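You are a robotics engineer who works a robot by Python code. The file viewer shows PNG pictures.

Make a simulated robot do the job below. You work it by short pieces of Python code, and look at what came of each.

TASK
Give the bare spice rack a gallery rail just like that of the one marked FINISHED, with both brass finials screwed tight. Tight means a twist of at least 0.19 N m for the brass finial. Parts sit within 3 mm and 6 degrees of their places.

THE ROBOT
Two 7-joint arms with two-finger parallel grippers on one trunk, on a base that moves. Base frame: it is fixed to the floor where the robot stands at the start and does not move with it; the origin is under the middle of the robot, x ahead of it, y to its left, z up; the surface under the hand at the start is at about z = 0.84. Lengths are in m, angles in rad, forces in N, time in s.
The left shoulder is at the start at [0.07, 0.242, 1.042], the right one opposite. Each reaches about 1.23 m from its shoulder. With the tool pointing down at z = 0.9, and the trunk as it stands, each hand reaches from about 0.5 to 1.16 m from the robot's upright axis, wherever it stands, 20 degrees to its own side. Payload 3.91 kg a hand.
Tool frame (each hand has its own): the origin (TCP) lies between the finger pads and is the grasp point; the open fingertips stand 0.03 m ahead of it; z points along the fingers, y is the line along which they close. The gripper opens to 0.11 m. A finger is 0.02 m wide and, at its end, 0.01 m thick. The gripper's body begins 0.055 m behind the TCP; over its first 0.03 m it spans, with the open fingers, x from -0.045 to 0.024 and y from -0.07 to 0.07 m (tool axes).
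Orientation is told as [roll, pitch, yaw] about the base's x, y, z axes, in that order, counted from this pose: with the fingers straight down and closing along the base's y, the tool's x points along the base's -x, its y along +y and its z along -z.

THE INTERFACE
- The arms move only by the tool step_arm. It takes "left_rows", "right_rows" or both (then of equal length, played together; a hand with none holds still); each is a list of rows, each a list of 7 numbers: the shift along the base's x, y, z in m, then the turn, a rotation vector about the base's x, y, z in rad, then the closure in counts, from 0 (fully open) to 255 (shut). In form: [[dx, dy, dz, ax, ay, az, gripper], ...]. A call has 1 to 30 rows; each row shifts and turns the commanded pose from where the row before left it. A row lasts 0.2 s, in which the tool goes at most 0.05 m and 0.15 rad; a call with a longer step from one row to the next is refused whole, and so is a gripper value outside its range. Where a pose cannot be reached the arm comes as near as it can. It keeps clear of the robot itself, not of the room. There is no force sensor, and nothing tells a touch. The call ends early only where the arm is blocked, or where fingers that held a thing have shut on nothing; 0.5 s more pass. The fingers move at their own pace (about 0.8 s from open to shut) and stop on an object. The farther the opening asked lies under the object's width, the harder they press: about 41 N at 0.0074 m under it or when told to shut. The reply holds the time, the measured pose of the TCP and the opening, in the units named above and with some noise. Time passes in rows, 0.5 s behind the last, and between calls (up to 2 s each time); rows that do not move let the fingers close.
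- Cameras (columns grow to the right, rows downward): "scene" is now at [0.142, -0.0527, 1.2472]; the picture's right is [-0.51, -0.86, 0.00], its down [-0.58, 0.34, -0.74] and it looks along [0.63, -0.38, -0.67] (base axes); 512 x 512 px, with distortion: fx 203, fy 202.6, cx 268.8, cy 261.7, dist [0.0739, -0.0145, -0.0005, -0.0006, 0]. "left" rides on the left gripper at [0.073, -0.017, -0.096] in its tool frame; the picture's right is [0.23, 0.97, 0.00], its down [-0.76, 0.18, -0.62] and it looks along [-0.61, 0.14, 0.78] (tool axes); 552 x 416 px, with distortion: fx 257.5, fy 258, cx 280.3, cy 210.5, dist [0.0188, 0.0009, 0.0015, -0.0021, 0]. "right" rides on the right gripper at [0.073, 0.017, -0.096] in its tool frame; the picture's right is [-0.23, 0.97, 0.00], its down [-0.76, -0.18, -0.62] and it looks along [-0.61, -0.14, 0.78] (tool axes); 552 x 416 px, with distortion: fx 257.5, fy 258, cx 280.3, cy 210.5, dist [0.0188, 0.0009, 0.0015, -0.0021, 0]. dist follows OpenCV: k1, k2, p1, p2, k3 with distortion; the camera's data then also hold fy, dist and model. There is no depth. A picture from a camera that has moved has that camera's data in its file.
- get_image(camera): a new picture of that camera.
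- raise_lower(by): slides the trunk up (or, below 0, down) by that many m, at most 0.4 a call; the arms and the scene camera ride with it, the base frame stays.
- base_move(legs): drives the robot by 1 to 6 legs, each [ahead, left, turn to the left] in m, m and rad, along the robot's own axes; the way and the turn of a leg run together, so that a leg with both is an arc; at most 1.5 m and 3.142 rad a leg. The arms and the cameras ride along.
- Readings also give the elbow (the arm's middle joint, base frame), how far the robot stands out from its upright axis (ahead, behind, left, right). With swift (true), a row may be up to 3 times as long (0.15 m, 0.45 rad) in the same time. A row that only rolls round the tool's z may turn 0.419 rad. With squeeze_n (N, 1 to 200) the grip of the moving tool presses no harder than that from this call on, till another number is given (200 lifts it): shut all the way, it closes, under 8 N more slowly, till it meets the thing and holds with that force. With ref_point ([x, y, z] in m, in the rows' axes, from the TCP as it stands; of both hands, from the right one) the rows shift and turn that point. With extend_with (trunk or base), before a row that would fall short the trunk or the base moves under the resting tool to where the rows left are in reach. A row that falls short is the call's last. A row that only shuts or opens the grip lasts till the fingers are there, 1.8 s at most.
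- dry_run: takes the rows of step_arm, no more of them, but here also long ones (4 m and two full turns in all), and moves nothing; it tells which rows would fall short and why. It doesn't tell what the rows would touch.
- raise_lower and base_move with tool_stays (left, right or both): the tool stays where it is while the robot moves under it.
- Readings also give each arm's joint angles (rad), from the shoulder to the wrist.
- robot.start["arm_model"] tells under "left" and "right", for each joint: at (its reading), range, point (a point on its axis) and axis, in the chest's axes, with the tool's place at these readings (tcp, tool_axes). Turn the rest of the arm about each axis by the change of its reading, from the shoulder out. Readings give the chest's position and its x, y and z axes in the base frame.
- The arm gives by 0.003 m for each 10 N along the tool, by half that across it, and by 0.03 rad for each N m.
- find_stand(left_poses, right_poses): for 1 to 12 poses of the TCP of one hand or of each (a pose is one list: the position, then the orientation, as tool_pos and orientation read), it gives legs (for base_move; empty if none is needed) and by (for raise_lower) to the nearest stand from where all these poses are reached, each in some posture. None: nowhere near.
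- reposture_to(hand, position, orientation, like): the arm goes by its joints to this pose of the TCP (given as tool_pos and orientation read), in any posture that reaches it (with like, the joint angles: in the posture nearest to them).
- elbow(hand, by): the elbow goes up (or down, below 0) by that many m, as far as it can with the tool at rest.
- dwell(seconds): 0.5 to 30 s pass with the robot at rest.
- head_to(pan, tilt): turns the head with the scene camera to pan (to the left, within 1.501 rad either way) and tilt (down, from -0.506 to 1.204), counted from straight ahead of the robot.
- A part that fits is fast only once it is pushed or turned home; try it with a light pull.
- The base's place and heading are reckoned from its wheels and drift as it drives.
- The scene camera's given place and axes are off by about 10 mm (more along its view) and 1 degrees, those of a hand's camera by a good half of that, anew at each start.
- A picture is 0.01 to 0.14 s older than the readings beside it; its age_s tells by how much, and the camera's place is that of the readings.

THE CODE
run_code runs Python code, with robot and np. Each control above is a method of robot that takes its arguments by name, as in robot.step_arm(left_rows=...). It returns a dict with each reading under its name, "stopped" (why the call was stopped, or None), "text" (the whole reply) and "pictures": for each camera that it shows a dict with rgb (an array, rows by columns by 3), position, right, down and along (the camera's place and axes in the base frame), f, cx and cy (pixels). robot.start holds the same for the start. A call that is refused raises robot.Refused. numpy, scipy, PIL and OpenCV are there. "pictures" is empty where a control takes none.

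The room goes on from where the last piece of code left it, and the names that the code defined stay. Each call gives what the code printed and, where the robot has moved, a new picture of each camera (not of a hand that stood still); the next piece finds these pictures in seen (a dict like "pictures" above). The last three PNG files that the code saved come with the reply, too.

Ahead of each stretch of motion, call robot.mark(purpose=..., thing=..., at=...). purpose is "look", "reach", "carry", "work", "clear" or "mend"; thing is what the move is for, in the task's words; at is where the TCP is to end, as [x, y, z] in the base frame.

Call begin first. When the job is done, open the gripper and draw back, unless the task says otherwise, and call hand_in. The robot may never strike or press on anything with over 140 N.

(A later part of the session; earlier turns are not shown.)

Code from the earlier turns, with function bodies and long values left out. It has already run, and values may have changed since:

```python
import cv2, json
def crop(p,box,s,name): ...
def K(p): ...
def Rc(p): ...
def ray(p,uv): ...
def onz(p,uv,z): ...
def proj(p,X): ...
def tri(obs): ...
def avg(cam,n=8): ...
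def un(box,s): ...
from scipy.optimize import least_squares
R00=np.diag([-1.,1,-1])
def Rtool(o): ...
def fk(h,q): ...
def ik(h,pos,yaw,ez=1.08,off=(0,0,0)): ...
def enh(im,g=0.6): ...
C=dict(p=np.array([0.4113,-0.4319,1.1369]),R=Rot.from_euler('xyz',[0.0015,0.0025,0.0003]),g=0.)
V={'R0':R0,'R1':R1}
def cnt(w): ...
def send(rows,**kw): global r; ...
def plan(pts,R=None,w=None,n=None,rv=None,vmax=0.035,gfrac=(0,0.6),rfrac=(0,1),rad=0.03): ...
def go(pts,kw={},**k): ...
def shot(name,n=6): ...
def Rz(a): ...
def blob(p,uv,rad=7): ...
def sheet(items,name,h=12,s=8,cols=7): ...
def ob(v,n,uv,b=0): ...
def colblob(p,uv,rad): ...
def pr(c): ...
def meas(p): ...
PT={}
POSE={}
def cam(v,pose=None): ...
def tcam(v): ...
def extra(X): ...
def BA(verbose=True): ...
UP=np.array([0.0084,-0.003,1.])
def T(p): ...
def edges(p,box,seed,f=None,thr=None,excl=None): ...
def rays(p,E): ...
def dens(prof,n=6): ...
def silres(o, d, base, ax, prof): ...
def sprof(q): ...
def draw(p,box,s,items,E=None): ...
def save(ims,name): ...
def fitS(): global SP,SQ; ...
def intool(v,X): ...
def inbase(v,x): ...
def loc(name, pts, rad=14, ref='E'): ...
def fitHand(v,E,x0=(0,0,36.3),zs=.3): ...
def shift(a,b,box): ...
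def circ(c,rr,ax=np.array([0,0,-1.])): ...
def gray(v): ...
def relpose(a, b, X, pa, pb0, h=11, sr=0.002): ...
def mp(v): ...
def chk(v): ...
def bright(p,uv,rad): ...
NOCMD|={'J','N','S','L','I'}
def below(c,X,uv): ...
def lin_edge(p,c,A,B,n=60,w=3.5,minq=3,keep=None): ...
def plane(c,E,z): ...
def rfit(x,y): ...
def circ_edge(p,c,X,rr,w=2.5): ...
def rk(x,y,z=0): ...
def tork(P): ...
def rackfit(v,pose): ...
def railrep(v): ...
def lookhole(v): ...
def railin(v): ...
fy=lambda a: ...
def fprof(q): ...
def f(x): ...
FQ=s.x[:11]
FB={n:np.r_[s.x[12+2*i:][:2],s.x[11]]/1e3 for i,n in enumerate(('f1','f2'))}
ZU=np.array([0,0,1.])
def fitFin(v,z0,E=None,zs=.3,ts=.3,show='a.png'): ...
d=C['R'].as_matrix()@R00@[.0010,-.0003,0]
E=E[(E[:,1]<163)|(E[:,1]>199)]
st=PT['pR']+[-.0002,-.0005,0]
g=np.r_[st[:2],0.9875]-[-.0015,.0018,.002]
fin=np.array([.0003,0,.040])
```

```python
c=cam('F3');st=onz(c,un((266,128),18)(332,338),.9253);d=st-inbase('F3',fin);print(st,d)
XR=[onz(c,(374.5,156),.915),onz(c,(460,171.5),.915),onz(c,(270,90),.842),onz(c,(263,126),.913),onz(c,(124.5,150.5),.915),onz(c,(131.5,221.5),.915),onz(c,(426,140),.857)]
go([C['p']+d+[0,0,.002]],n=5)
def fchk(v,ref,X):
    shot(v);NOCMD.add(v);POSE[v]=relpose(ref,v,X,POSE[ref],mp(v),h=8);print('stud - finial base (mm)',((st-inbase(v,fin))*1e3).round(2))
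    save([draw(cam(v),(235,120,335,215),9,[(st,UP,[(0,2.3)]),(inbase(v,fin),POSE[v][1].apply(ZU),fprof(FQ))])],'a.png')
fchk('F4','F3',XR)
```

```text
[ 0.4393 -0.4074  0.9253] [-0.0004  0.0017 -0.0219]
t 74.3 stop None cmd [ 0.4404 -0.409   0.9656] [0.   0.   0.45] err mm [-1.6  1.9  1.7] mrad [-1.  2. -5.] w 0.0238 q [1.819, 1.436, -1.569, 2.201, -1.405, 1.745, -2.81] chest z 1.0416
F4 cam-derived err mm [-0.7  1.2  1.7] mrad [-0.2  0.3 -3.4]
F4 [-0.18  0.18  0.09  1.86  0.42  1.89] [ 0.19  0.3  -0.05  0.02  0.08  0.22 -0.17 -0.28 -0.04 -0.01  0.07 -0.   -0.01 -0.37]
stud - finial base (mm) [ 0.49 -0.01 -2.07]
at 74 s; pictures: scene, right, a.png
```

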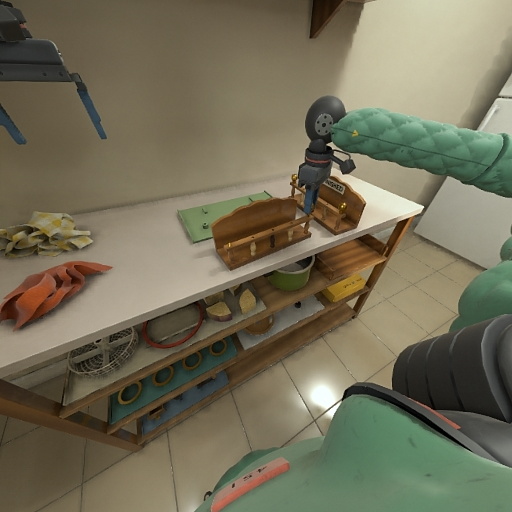

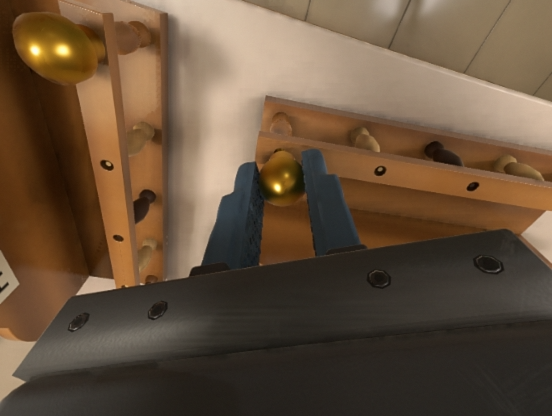

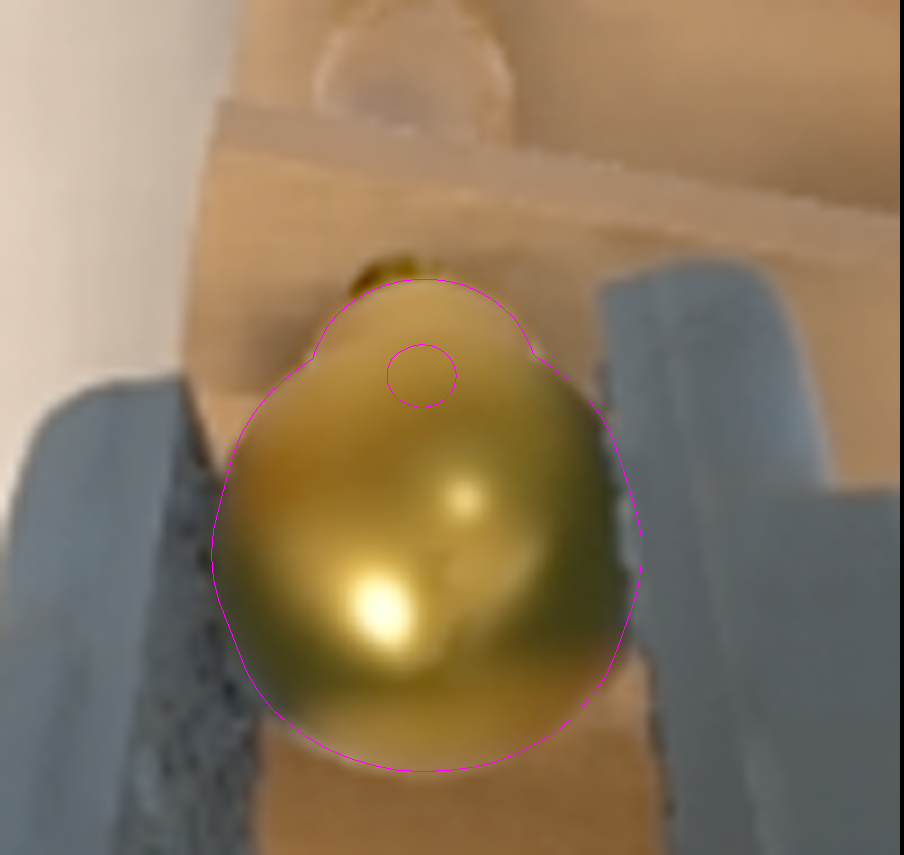

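```python
send([[.0004,0,-.0012,0,0,0,255],[.0001,0,-.002,0,0,0,255],[0,0,-.0018,0,0,0,255]])
fchk('F5','F4',XR)
```

```text
t 75.4 stop None cmd [ 0.4409 -0.409   0.9606] [0.   0.   0.45] err mm [-1.1  2.2  1.6] mrad [-2.  4. -5.] w 0.0238 q [1.812, 1.436, -1.573, 2.201, -1.412, 1.738, -2.81] chest z 1.0416
F5 cam-derived err mm [-1.6  1.7  1.1] mrad [-0.5  2.5 -4.6]
F5 [ 0.04 -0.22  0.03  1.7  -0.18  2.89] [-0.01 -0.03  0.1  -0.02  0.11  0.03 -0.09  0.26  0.06 -0.02 -0.09 -0.04 -0.08 -0.05]
stud - finial base (mm) [ 0.02 -0.02  3.32]
at 75 s; pictures: scene, right, a.png
```

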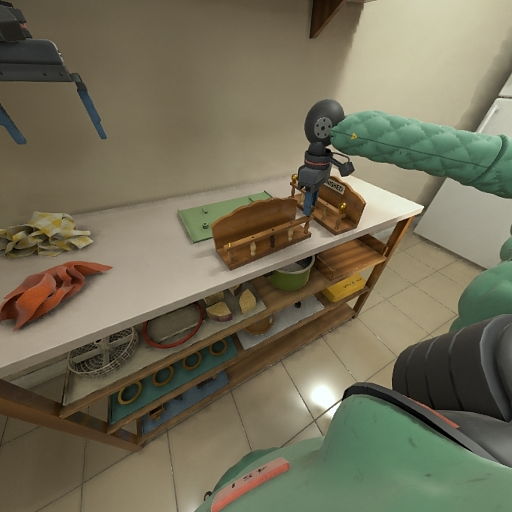

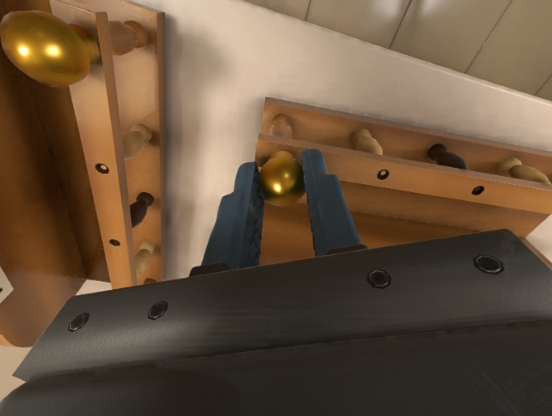

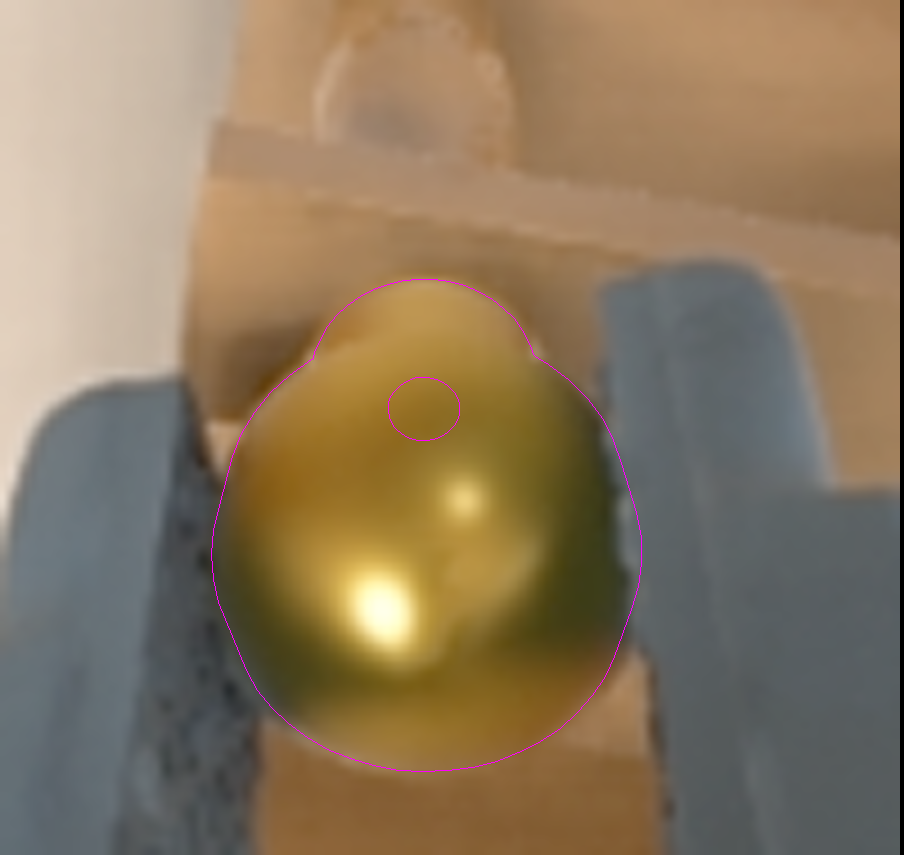

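```python
robot.mark(purpose="work",thing="brass finial",at=[float(st[0]),float(st[1]),0.955])
send([[0,0,-.0017,0,0,0,255]]*3)
fchk('F6','F5',XR)
```

```text
t 76.1 stop None cmd [ 0.4409 -0.409   0.9555] [0.   0.   0.45] err mm [-0.9  2.4  4.8] mrad [-2. -1. -5.] w 0.0238 q [1.805, 1.438, -1.574, 2.204, -1.419, 1.731, -2.81] chest z 1.0417
F6 cam-derived err mm [-1.7  2.3  3.9] mrad [-0.1  0.2 -3.6]
F6 [ 0.39 -0.73 -1.84  1.17  0.16  7.11] [ 0.09  0.01  0.03  0.54 -0.12 -0.78 -0.37 -0.56  0.3  -0.    0.04  0.18 -0.13  0.02]
stud - finial base (mm) [-0.45  0.1   7.29]
at 76 s; pictures: scene, right, a.png
```

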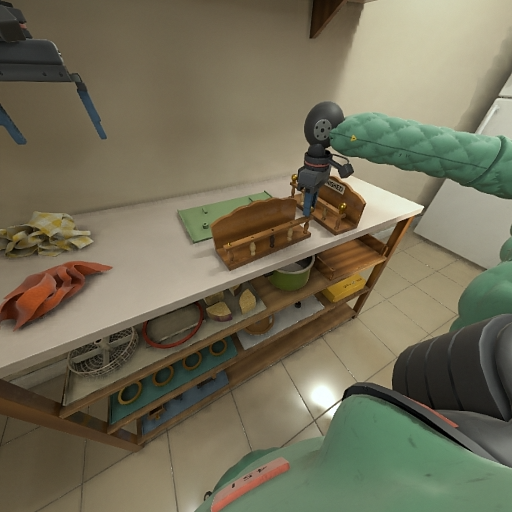

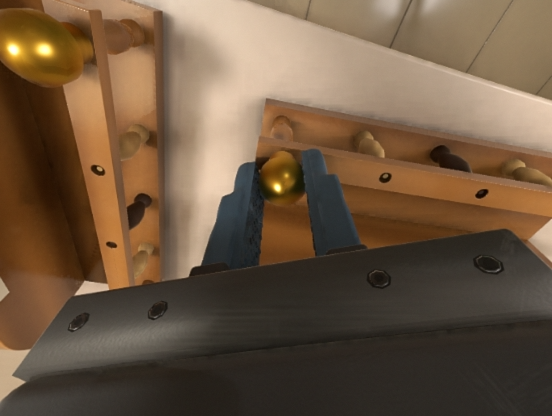

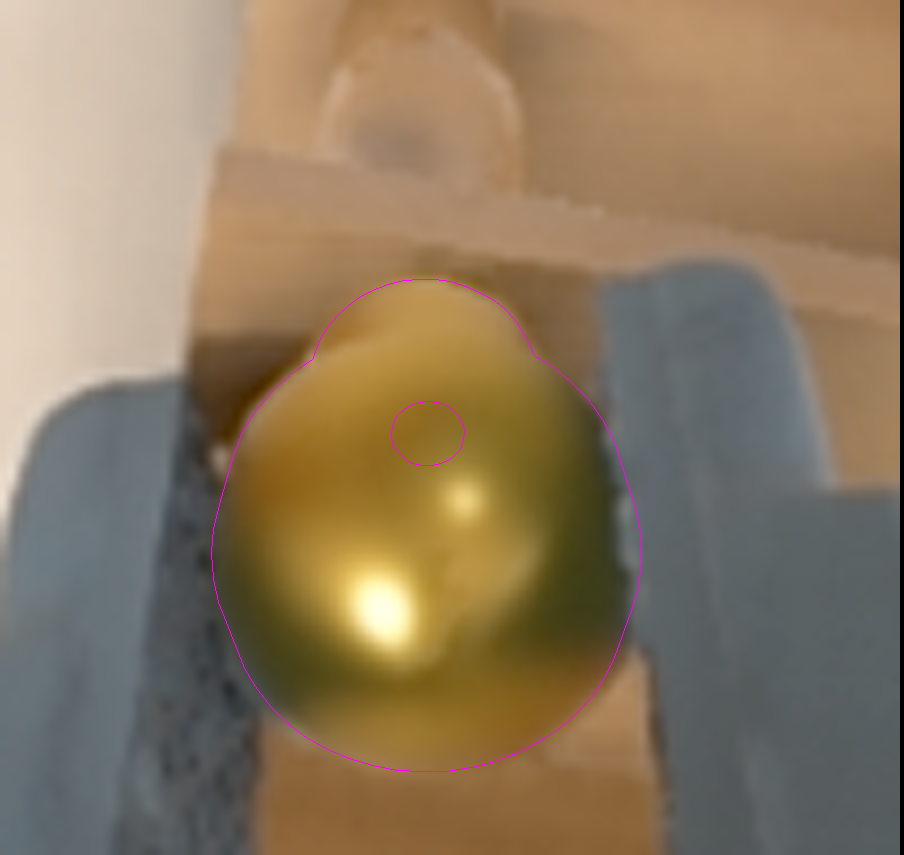

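```python
def turn(a,dz=0,n=None,**kw):
    n=n or max(1,int(np.ceil(abs(a)/.38)))
    return send([[0,0,dz/n,0,0,a/n,C['g']]]*n,**kw)
def fsheet(vs,name='a.png'):
    T=[]
    for v in vs:
        a=V[v]['rgb'][146:212,254:312].astype('f4');a=cv2.resize(a,None,fx=7,fy=7,interpolation=cv2.INTER_CUBIC);l=np.log(np.clip(a,0,255).mean(2)+8)
        hp=np.clip(128+1800*(cv2.GaussianBlur(l,(0,0),3)-cv2.GaussianBlur(l,(0,0),10)),0,255).astype('u1');T.append(np.vstack([enh(np.clip(a,0,255)),np.dstack([hp]*3)]))
    save(T,name)
turn(-2.25,dz=-.0003,squeeze_n=16)
shot('F7',16);NOCMD.add('F7');fsheet(['F1','F6','F7'])
```

```text
t 77.9 stop None cmd [ 0.4409 -0.409   0.9552] [ 0.   0.  -1.8] err mm [-0.6  2.1  4.8] mrad [0. 2. 2.] w 0.024 q [1.833, 1.436, -1.606, 2.201, -1.414, 1.728, -0.567] chest z 1.0419
F7 cam-derived err mm [-0.   1.3  3.6] mrad [3.4 0.8 1.7]
at 78 s; pictures: scene, right, a.png
```

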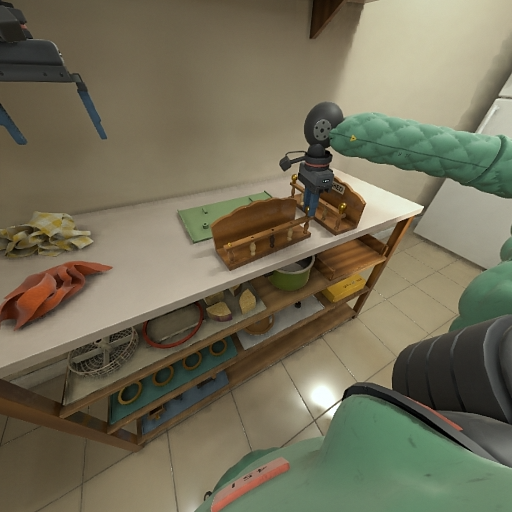

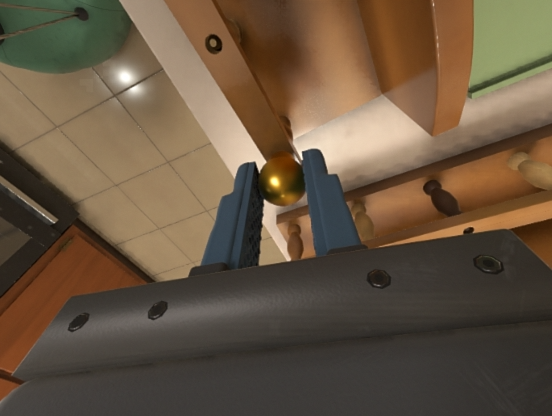

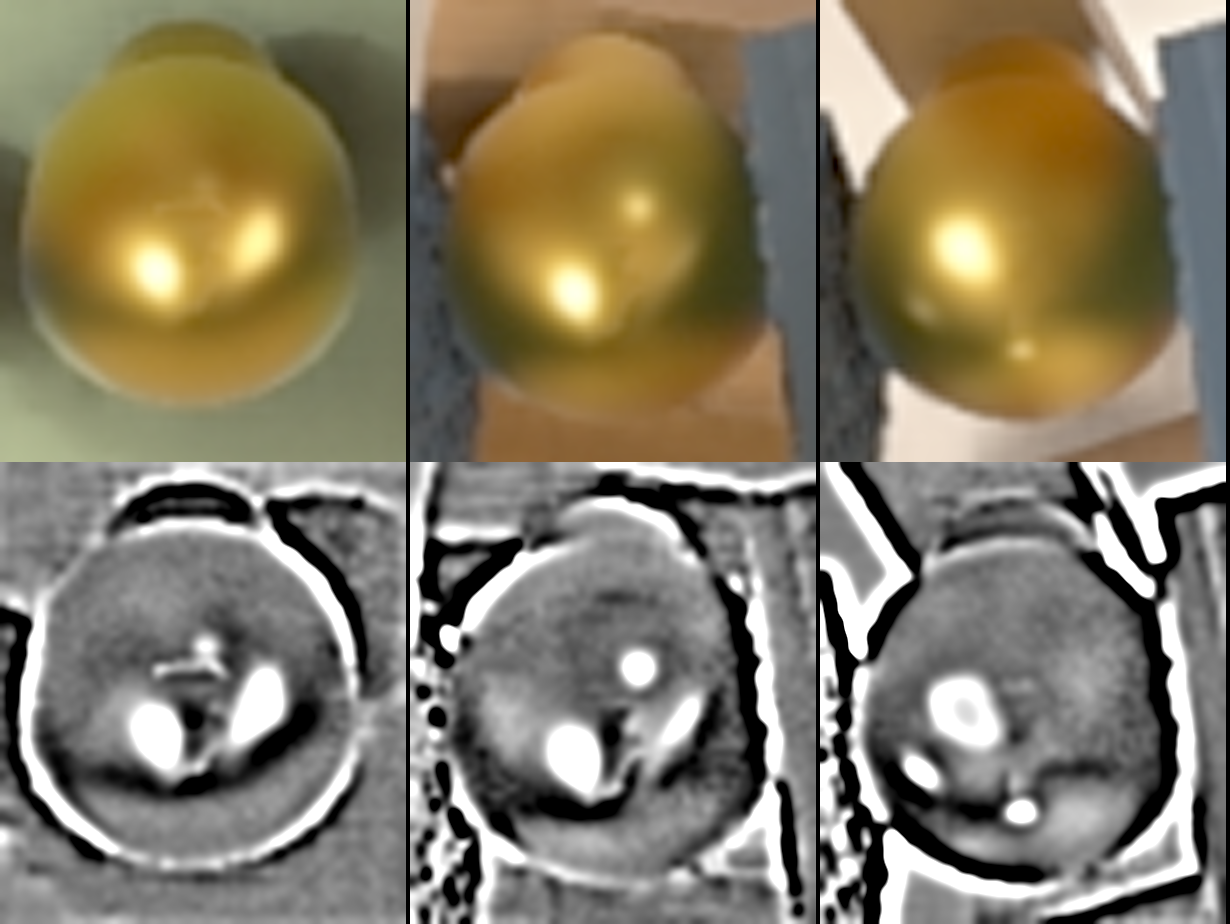

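```python
SC={'a':avg('scene')}
turn(-3.4,dz=-.0005)
shot('F8',16);NOCMD.add('F8');SC['b']=avg('scene')
def racksh(a,b):
    V['_a']=a;V['_b']=b;o=shift('_a','_b',(210,215,250,272))-shift('_a','_b',(170,205,208,245));del V['_a'],V['_b'];return o
print('rack shift px',racksh(SC['a'],SC['b']))
save([draw(tcam(v),(254,146,312,212),7,[(fin,-ZU,fprof(FQ))]) for v in('F6','F7','F8')],'a.png')
crop(SC['b'],(285,185,365,245),12,'b.png')
```

```text
t 80.1 stop None cmd [ 0.4409 -0.409   0.9547] [0.     0.     1.0832] err mm [-1.5  0.2  3.6] mrad [ 3. -4. -1.] w 0.024 q [1.885, 1.44, -1.66, 2.203, -1.414, 1.716, 2.833] chest z 1.0403
F8 cam-derived err mm [-1.6  1.3  2.6] mrad [ 2.9 -2.5 -2.3]
rack shift px [ 0.0224 -0.1317]
at 80 s; pictures: scene, right, a.png, b.png
```

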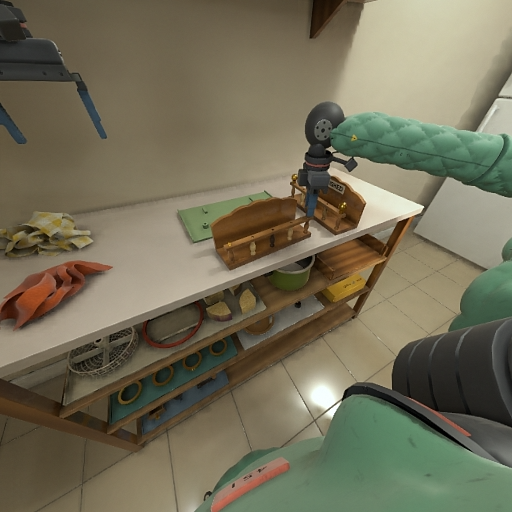

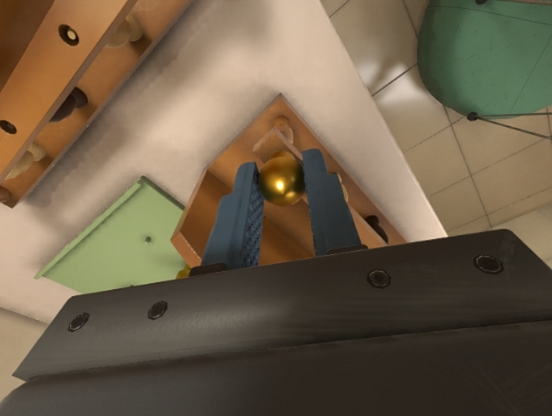

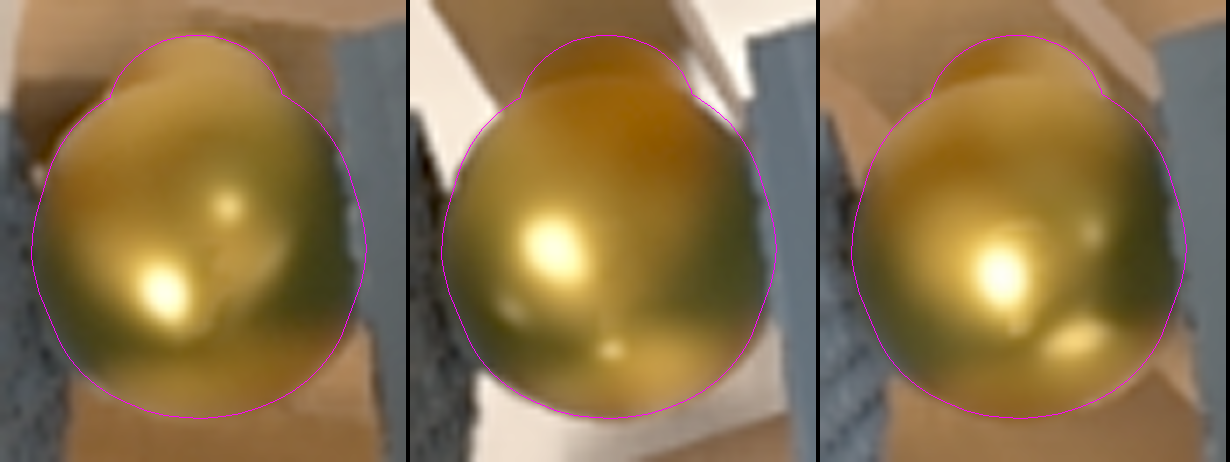

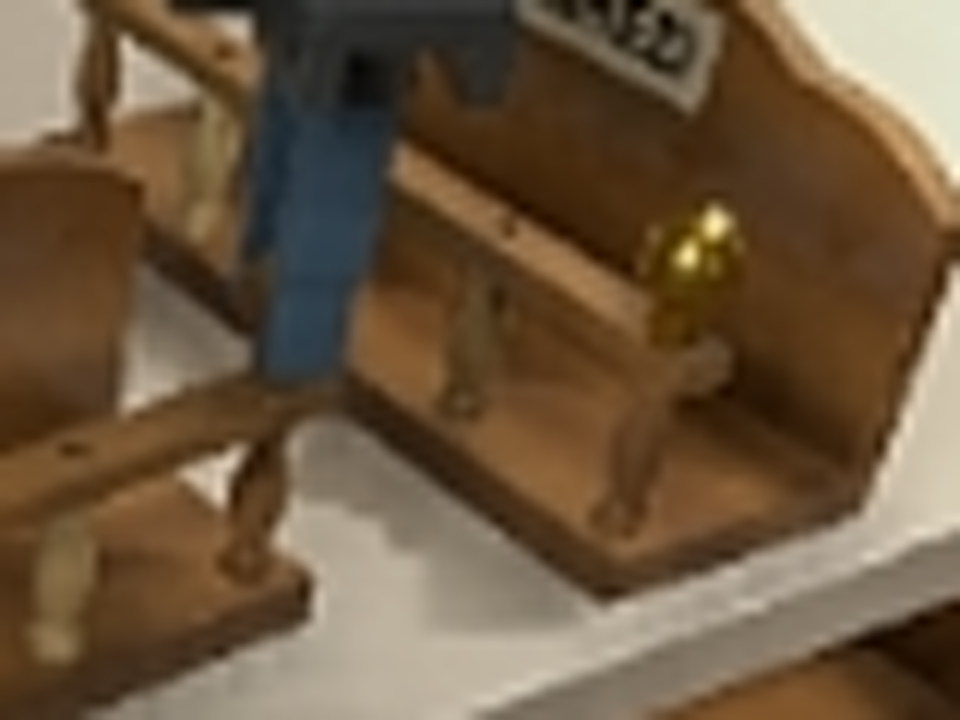

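```python
def unwind(a,dz=0):
    n=int(np.ceil(a/.41));g=cnt(.037)
    return send([[0,0,dz,0,0,0,g],[0,0,0,0,0,0,g]]+[[0,0,0,0,0,a/n,g]]*n)
unwind(5.65,dz=.0005)
shot('F9',10);NOCMD.add('F9');POSE['F9']=relpose('F5','F9',XR,POSE['F5'],mp('F9'),h=8)
def finz(v):
    E=edges(V[v],(250,140,315,212),(282,170),f=fy,thr=.72)
    return E
print(POSE['F9'][0],intool('F9',st))
save([draw(cam('F9'),(254,140,312,212),8,it) for it in([],[(np.r_[st[:2],.915],ZU,fprof(FQ))],[(np.r_[st[:2],.918],ZU,fprof(FQ))])],'a.png')
```

```text
t 84.2 stop None cmd [ 0.4409 -0.409   0.9552] [0.   0.   0.45] err mm [-1.9  0.5  2.1] mrad [ 7. -2.  6.] w 0.0373 q [1.847, 1.44, -1.621, 2.203, -1.414, 1.719, -2.824] chest z 1.0419
F9 cam-derived err mm [-0.2  1.   0.6] mrad [6.3 0.9 4. ]
F9 [ 0.05  0.21 -0.35 -1.27  1.87  4.37] [ 0.09  0.01  0.03  0.52 -0.08 -0.4  -0.08 -0.67  0.34  0.1  -0.01  0.02 -0.17 -0.02]
[ 0.4399 -0.408   0.9562] [0.0003 0.0007 0.0309]
at 84 s; pictures: scene, right, a.png
```

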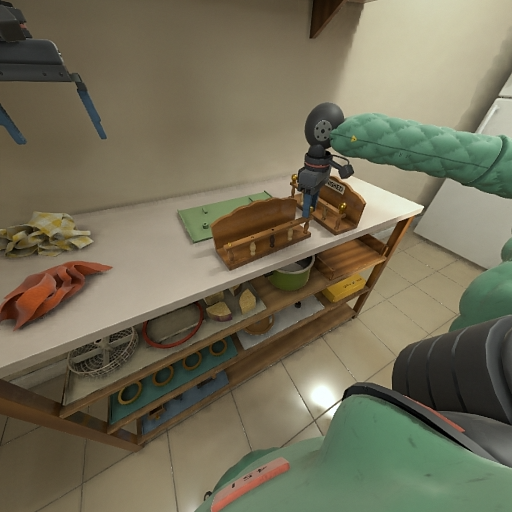

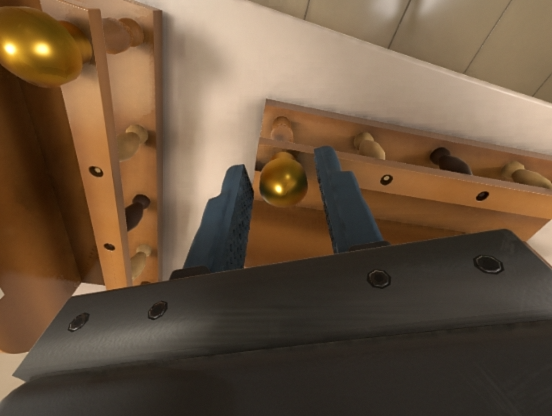

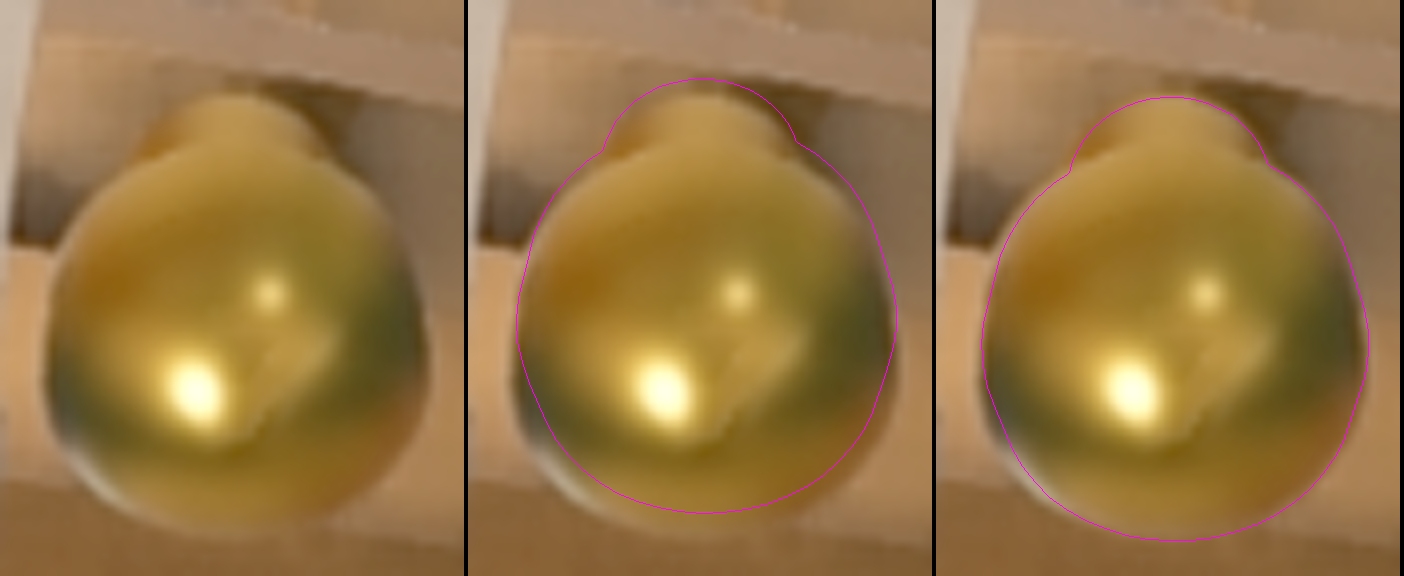

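```python
def adv(a,b):
    s1=shift(a,b,(270,180,288,198));s2=shift(a,b,(254,130,276,147));s3=shift(a,b,(290,138,303,148))
    print('ball',s1,'rail',s2,s3,'advance mm ~',round(float((s2[1]/0.72-s1[1]/1.12)),2))
adv('F6','F9');adv('F5','F9')
d=C['R'].as_matrix()@R00@[0,.0004,0]
send([list(d)+[0,0,0,255]],squeeze_n=20)
print('chk');shot('F10');NOCMD.add('F10')
turn(-2.8,dz=-.001)
SC['c']=avg('scene');print(racksh(SC['a'],SC['c']));shot('F11')
```

```text
ball [0.9117 1.2846] rail [0.236  1.0522] [0.6641 0.9796] advance mm ~ 0.31
ball [0.9458 1.2433] rail [0.5961 3.7104] [-0.3022  2.398 ] advance mm ~ 4.04
t 85.2 stop None cmd [ 0.4407 -0.4086  0.9552] [0.   0.   0.45] err mm [-1.6  1.1  1.6] mrad [-0.  1. -1.] w 0.0243 q [1.847, 1.438, -1.621, 2.204, -1.415, 1.723, -2.813] chest z 1.0418
chk
F10 cam-derived err mm [-2.   2.5  2.6] mrad [ 2.8  0.2 -3.5]
t 87.3 stop None cmd [ 0.4407 -0.4086  0.9542] [ 0.    0.   -2.35] err mm [-1.7  0.9  2.1] mrad [1. 1. 1.] w 0.0243 q [1.861, 1.436, -1.635, 2.203, -1.414, 1.723, -0.016] chest z 1.0406
[-0.2628 -0.0956]
F11 cam-derived err mm [-1.1  1.9  2.9] mrad [-0.5 -0.7 -1.6]
at 87 s; pictures: scene, right
```

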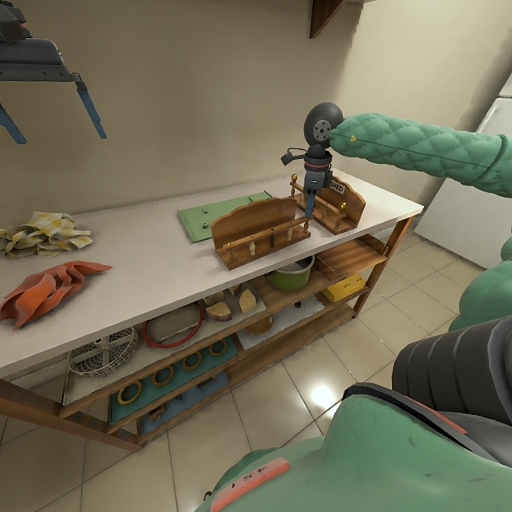

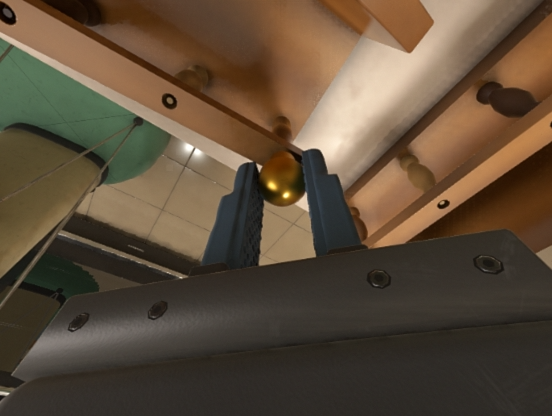

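```python
turn(-2.85,dz=-.0008)
SC['d']=avg('scene');print(racksh(SC['a'],SC['d']));shot('F12')
unwind(5.65,dz=.0007)
shot('F13',10);POSE['F13']=relpose('F9','F13',XR,POSE['F9'],mp('F13'),h=8);print(POSE['F13'][0])
adv('F9','F13')
save([draw(cam(v),(254,140,312,212),8,it) for v,it in(('F9',[]),('F13',[]),('F13',[(np.r_[st[:2],.915],ZU,fprof(FQ))]))],'a.png')
```

```text
t 89.3 stop None cmd [ 0.4407 -0.4086  0.9534] [0.     0.     1.0832] err mm [-1.2  1.3  3.6] mrad [ 0. -1. -7.] w 0.0243 q [1.929, 1.436, -1.71, 2.204, -1.412, 1.71, 2.84] chest z 1.0406
[-0.1248 -0.1035]
F12 cam-derived err mm [-0.3  2.2  3.5] mrad [ 1.   1.1 -8.5]
t 93.2 stop None cmd [ 0.4407 -0.4086  0.9541] [0.   0.   0.45] err mm [-1.3  1.   3. ] mrad [ 5. -1.  1.] w 0.0371 q [1.838, 1.438, -1.611, 2.204, -1.415, 1.724, -2.815] chest z 1.0403
F13 cam-derived err mm [0.3 1.2 2.8] mrad [1.5 1.4 0.8]
F13 [-0.31  0.26 -1.65  0.27  0.77  5.2 ] [ 0.07 -0.   -0.22  0.01 -0.   -0.18 -0.18 -0.02  0.12 -0.01 -0.02  0.32  0.13  0.03]
[ 0.4399 -0.4073  0.9554]
ball [-1.8466 -0.5988] rail [-0.8555  0.2112] [-0.982   0.2925] advance mm ~ 0.83
at 93 s; pictures: scene, right, a.png
```

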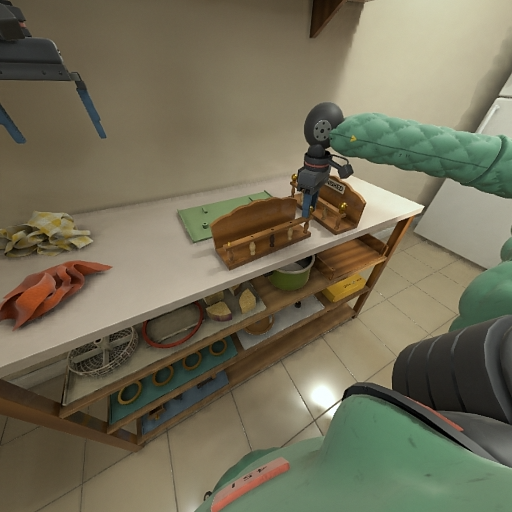

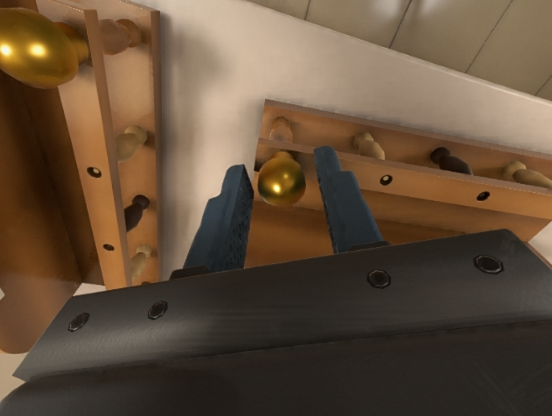

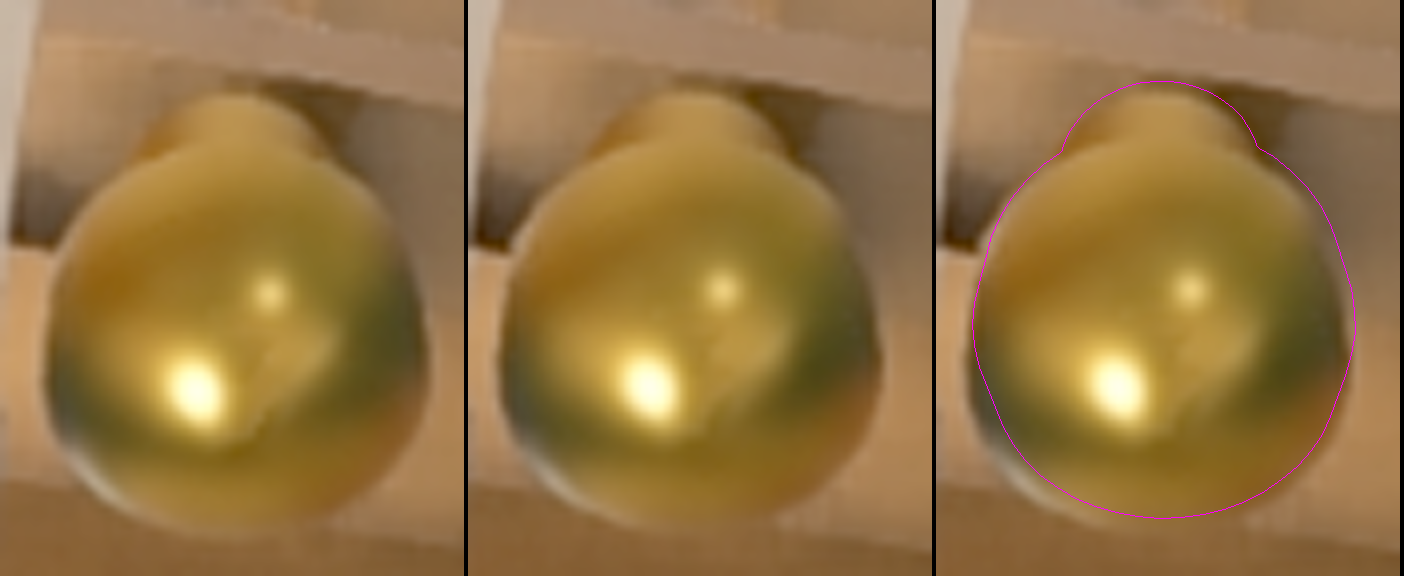

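```python
c=cam('F3')
for z in(.913,.914,.915,.916):
    hs=[circ_edge(V['F3'],c,onz(c,q,z),.0037,1.5) for q in((282.7,140.2),(374.5,156),(460,171.5),(540.5,184.5))]
    print(z,np.array(hs).tolist(),[round(float(np.linalg.norm(hs[i+1][:2]-hs[i][:2])),2) for i in range(3)])
c=cam('F13')
for z in(.913,.914,.915,.916):
    hs=[circ_edge(V['F13'],c,onz(c,q,z),.0037,1.5) for q in((386,180),(483,196))]
    print(z,np.array(hs).tolist(),np.linalg.norm(hs[1][:2]-hs[0][:2]))
save([draw(tcam('F3'),(40,0,180,90),6,[]),draw(tcam('F13'),(0,0,150,100),4,[])],'a.png')
```

```text
0.913 [[440.33, -408.13, 3.91], [437.81, -339.93, 3.77], [435.27, -271.62, 3.74], [432.8, -203.2, 3.84]] [68.25, 68.36, 68.46]
0.914 [[439.9, -408.24, 3.88], [437.42, -340.4, 3.74], [434.88, -272.53, 3.72], [432.43, -204.52, 3.83]] [67.89, 67.92, 68.05]
0.915 [[439.52, -408.34, 3.87], [437.02, -340.92, 3.73], [434.5, -273.44, 3.68], [432.05, -205.83, 3.81]] [67.47, 67.53, 67.65]
0.916 [[439.08, -408.46, 3.84], [436.61, -341.43, 3.71], [434.12, -274.33, 3.67], [431.69, -207.1, 3.78]] [67.08, 67.15, 67.27]
0.913 [[437.99, -339.9, 3.78], [435.05, -271.5, 3.79]] 68.46315505437941
0.914 [[437.51, -340.52, 3.76], [434.58, -272.62, 3.76]] 67.9631878298833
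0.915 [[437.0, -341.15, 3.74], [434.1, -273.73, 3.75]] 67.4823413938787
0.916 [[436.51, -341.75, 3.71], [433.63, -274.84, 3.71]] 66.97195308485487
at 93 s; pictures: a.png
```

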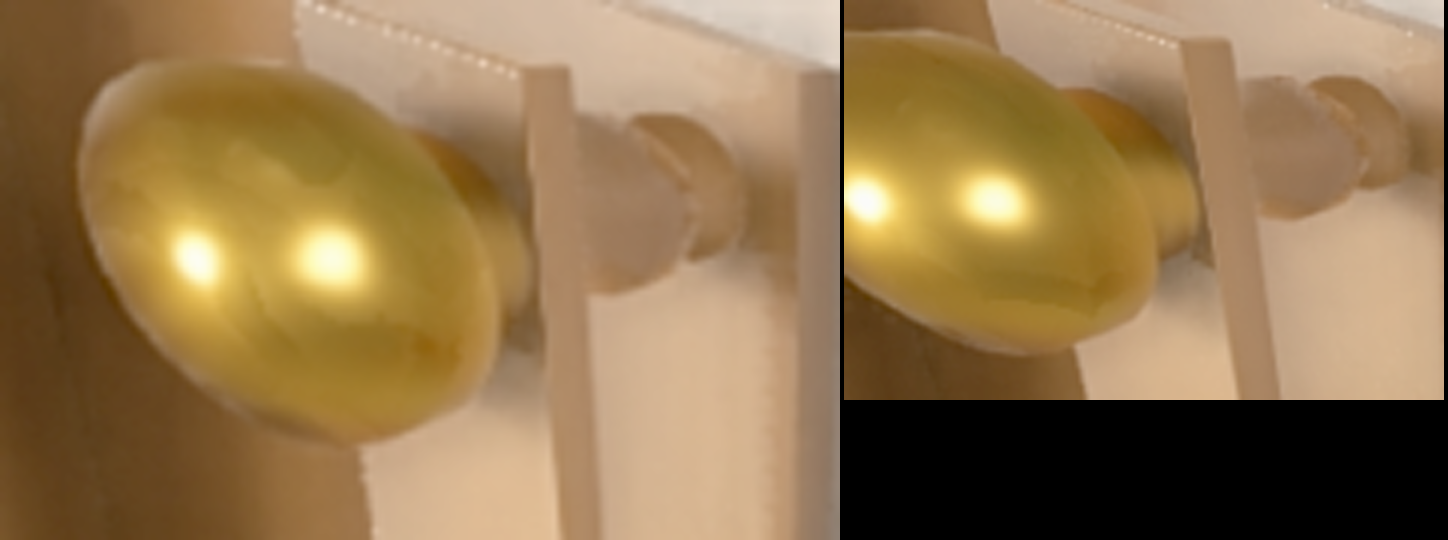

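```python
send([[0,0,0,0,0,0,255]],squeeze_n=20)
turn(-3.4,dz=-.0005)
SC['e']=avg('scene');m=racksh(SC['a'],SC['e']);print(m)
if np.linalg.norm(m)<.8:
    turn(-2.25,dz=-.0004)
    SC['f']=avg('scene');m=racksh(SC['a'],SC['f']);print(m);shot('F14')
    print('rail vs F12',shift('F12','F14',(250,125,290,150)),'ball',shift('F12','F14',(270,175,300,200)),'F8',shift('F8','F12',(250,125,290,150)),shift('F8','F12',(270,175,300,200)))
    save([draw(tcam(v),(245,120,312,212),7,[]) for v in('F8','F12','F14')],'a.png')
```

```text
t 94.3 stop None cmd [ 0.4407 -0.4086  0.9541] [0.   0.   0.45] err mm [-1.5  1.2  2.5] mrad [ 4. -4.  2.] w 0.0241 q [1.836, 1.44, -1.609, 2.206, -1.417, 1.723, -2.815] chest z 1.0403
t 96.5 stop None cmd [ 0.4407 -0.4086  0.9536] [ 0.    0.   -2.95] err mm [-1.4  2.   1.5] mrad [-1.  2. -3.] w 0.0241 q [1.848, 1.438, -1.627, 2.204, -1.417, 1.723, 0.586] chest z 1.0413
[-0.0608 -0.1366]
t 98.3 stop None cmd [ 0.4407 -0.4086  0.9532] [0.     0.     1.0832] err mm [-1.8  2.3  1.6] mrad [ 0. -4. -2.] w 0.0241 q [1.918, 1.438, -1.702, 2.208, -1.415, 1.71, 2.836] chest z 1.0414
[-0.0527 -0.2347]
F14 cam-derived err mm [-1.2  2.2  2.1] mrad [-0.9  0.8 -3.8]
rail vs F12 [-0.3619  0.691 ] ball [-0.0323  0.3885] F8 [0.1882 0.6022] [-0.1941  0.2309]
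at 98 s; pictures: scene, right, a.png
```

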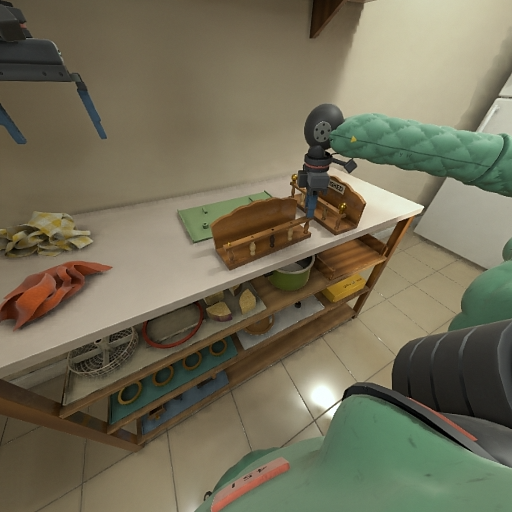

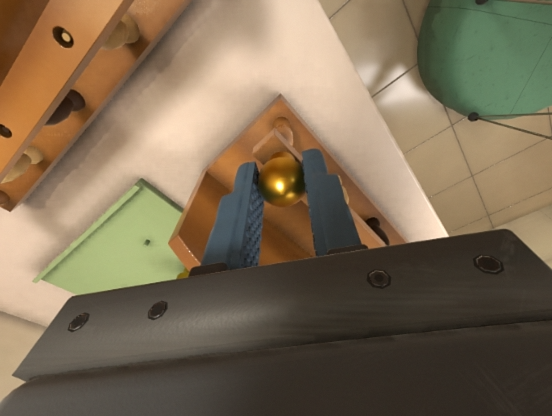

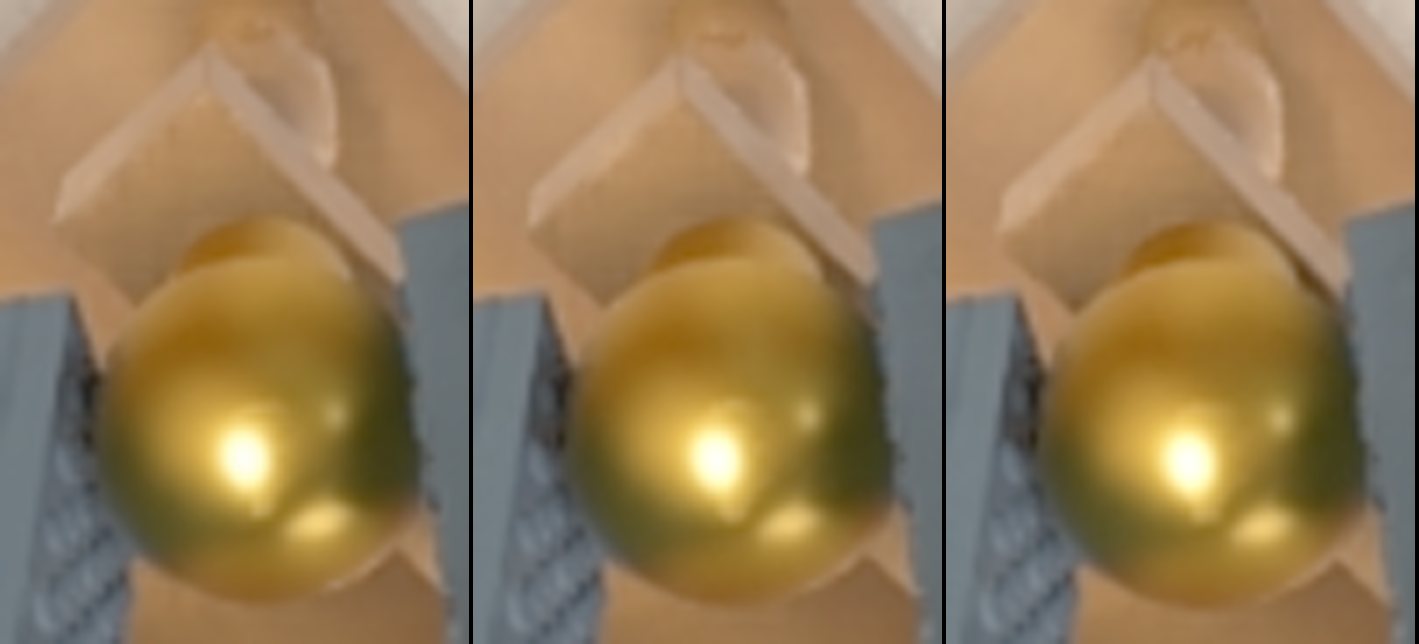

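```python
send([[0,0,0,0,0,0,cnt(.037)]]);shot('F14o')
def yawdiff(a,b):
    ga,gb=[cv2.createCLAHE(3.).apply(cv2.cvtColor(V[v]['rgb'],cv2.COLOR_RGB2GRAY)) for v in(a,b)]
    m=np.zeros_like(ga);cv2.fillPoly(m,[np.array([[8,8],[544,8],[544,215],[395,215],[345,130],[225,145],[160,255],[8,280]])],255)
    P=cv2.goodFeaturesToTrack(ga,150,.03,8,mask=m,blockSize=7);Q,s,_=cv2.calcOpticalFlowPyrLK(ga,gb,P,None,winSize=(15,15));P=P[s[:,0]>0,0];Q=Q[s[:,0]>0,0]
    t=tcam(a);A=plane(t,P,.1)[:,:2]*1e3;B=plane(t,Q,.1)[:,:2]*1e3
    s=least_squares(lambda x:((A+x[:2]+x[2]/1e3*np.c_[-A[:,1],A[:,0]]+x[3]/1e3*A-B)/.15).ravel(),np.zeros(4),loss='cauchy')
    print('hand yaw change mrad',s.x[2].round(2),'shift',s.x[:2].round(2),'n',len(P),'res',np.median(abs(s.fun)).round(2));return s.x[2]
yawdiff('F14','F14o')
send([[0,0,0,0,0,5.65/14,C['g']]]*14)
shot('F15',10);POSE['F15']=relpose('F13','F15',XR,POSE['F13'],mp('F15'),h=8);print(POSE['F15'][0])
adv('F13','F15');adv('F9','F15')
save([draw(cam(v),(254,140,312,212),8,it) for v,it in(('F13',[]),('F15',[]),('F15',[(np.r_[st[:2],.915],ZU,fprof(FQ))]))],'a.png')
```

```text
t 99.2 stop None cmd [ 0.4407 -0.4086  0.9532] [0.     0.     1.0832] err mm [-0.4  3.2  1.5] mrad [ 1. -2. -2.] w 0.0368 q [1.916, 1.438, -1.702, 2.206, -1.415, 1.709, 2.838] chest z 1.0414
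F14o cam-derived err mm [-0.8  3.2  1.2] mrad [-0.5  0.9 -2.7]
hand yaw change mrad -0.57 shift [ 0.31 -0.39] n 53 res 1.32
t 102.5 stop None cmd [ 0.4407 -0.4086  0.9532] [0.   0.   0.45] err mm [-0.8  2.8  1.3] mrad [ 5. -2. -1.] w 0.0368 q [1.85, 1.44, -1.628, 2.206, -1.415, 1.716, -2.817] chest z 1.0407
F15 cam-derived err mm [-1.   1.2  0.9] mrad [ 5.2 -0.7  0.3]
F15 [-0.29 -0.08 -0.74  0.47  3.11  1.88] [-0.25  0.22  0.14 -0.28  0.02  0.99  0.14  0.4  -0.35 -0.08  0.04 -0.13 -0.03 -0.12]
[ 0.4396 -0.4067  0.9535]
ball [-0.9761  0.732 ] rail [-1.7353  1.1131] [-0.8513  1.0909] advance mm ~ 0.89
ball [-2.8538  0.1451] rail [-2.5671  1.3537] [-1.8974  1.4724] advance mm ~ 1.75
at 102 s; pictures: scene, right, a.png
```

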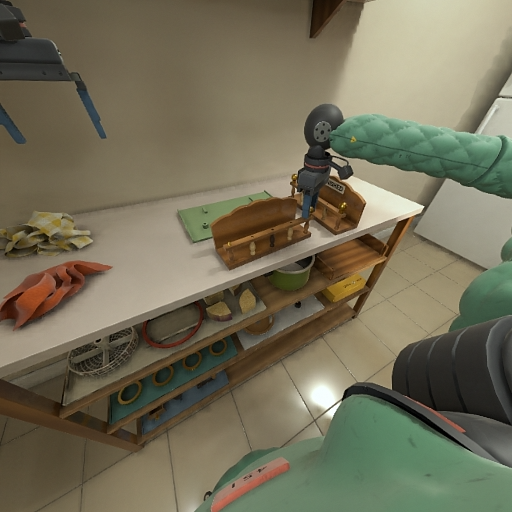

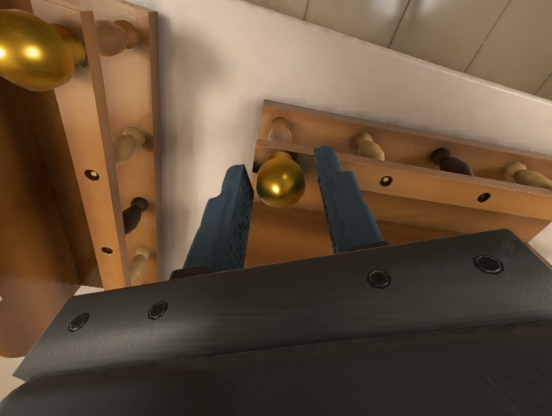

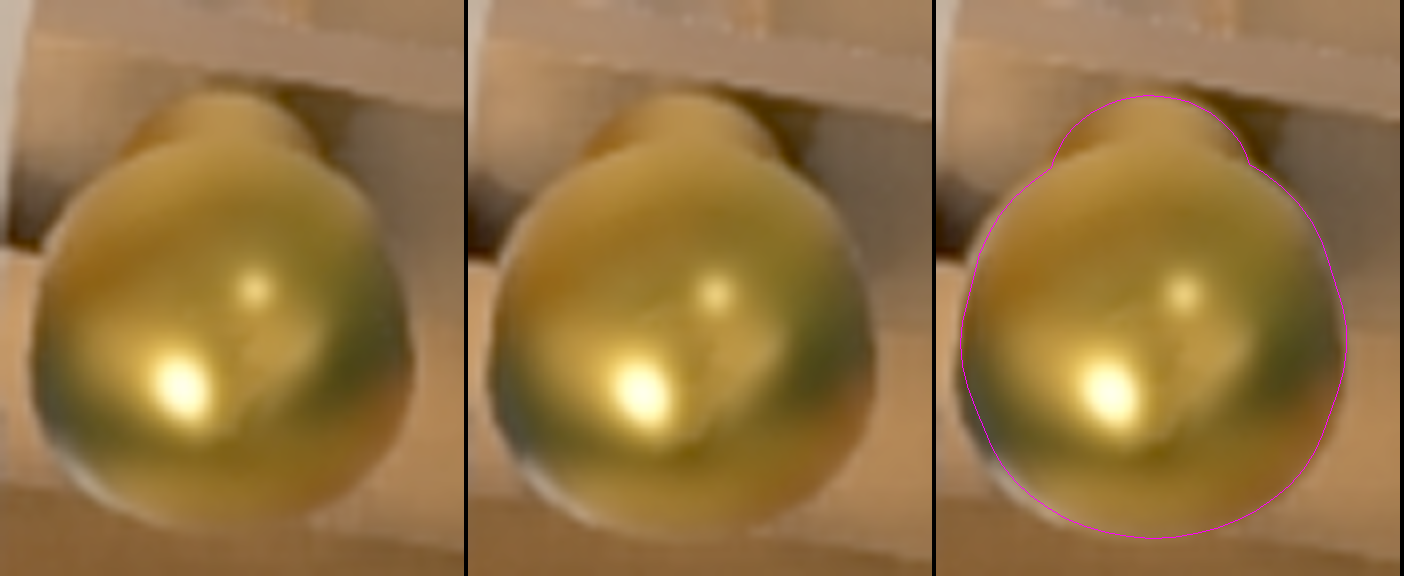

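```python
d=C['R'].as_matrix()@R00@[0,-.0005,0]
send([list(d)+[0,0,0,255]],squeeze_n=13)
turn(-3.0,dz=-.0004)
SC['g']=avg('scene');m=racksh(SC['a'],SC['g']);print(m);shot('F16')
if np.linalg.norm(m)<.8:
    send([[0,0,0,0,0,0,255],[0,0,0,0,0,-.05,255],[0,0,0,0,0,-.05,255],[0,0,0,0,0,-.03,255]],squeeze_n=200)
    SC['h']=avg('scene');m=racksh(SC['a'],SC['h']);print(m);shot('F17')
```

```text
t 103.8 stop None cmd [ 0.441  -0.4091  0.9532] [0.   0.   0.45] err mm [-0.7  2.   1.9] mrad [-0. -1. -4.] w 0.0244 q [1.85, 1.438, -1.627, 2.204, -1.421, 1.721, -2.812] chest z 1.0407
t 106.1 stop None cmd [ 0.441  -0.4091  0.9528] [ 0.    0.   -2.55] err mm [-0.9  2.   1.8] mrad [ -1.   7. -11.] w 0.0244 q [1.841, 1.436, -1.623, 2.201, -1.417, 1.726, 0.195] chest z 1.0405
[-0.0642 -0.2428]
F16 cam-derived err mm [-1.1  1.5  1.6] mrad [ -1.7   5.5 -10.9]
t 107.2 stop None cmd [ 0.441  -0.4091  0.9528] [ 0.    0.   -2.68] err mm [-1.1  2.7  0.8] mrad [-2.  7. -8.] w 0.0238 q [1.836, 1.435, -1.616, 2.201, -1.417, 1.726, 0.319] chest z 1.0404
[-0.1437 -0.2409]
F17 cam-derived err mm [0.2 1.6 1.5] mrad [-0.2  5.5 -6.5]
at 107 s; pictures: scene, right
```

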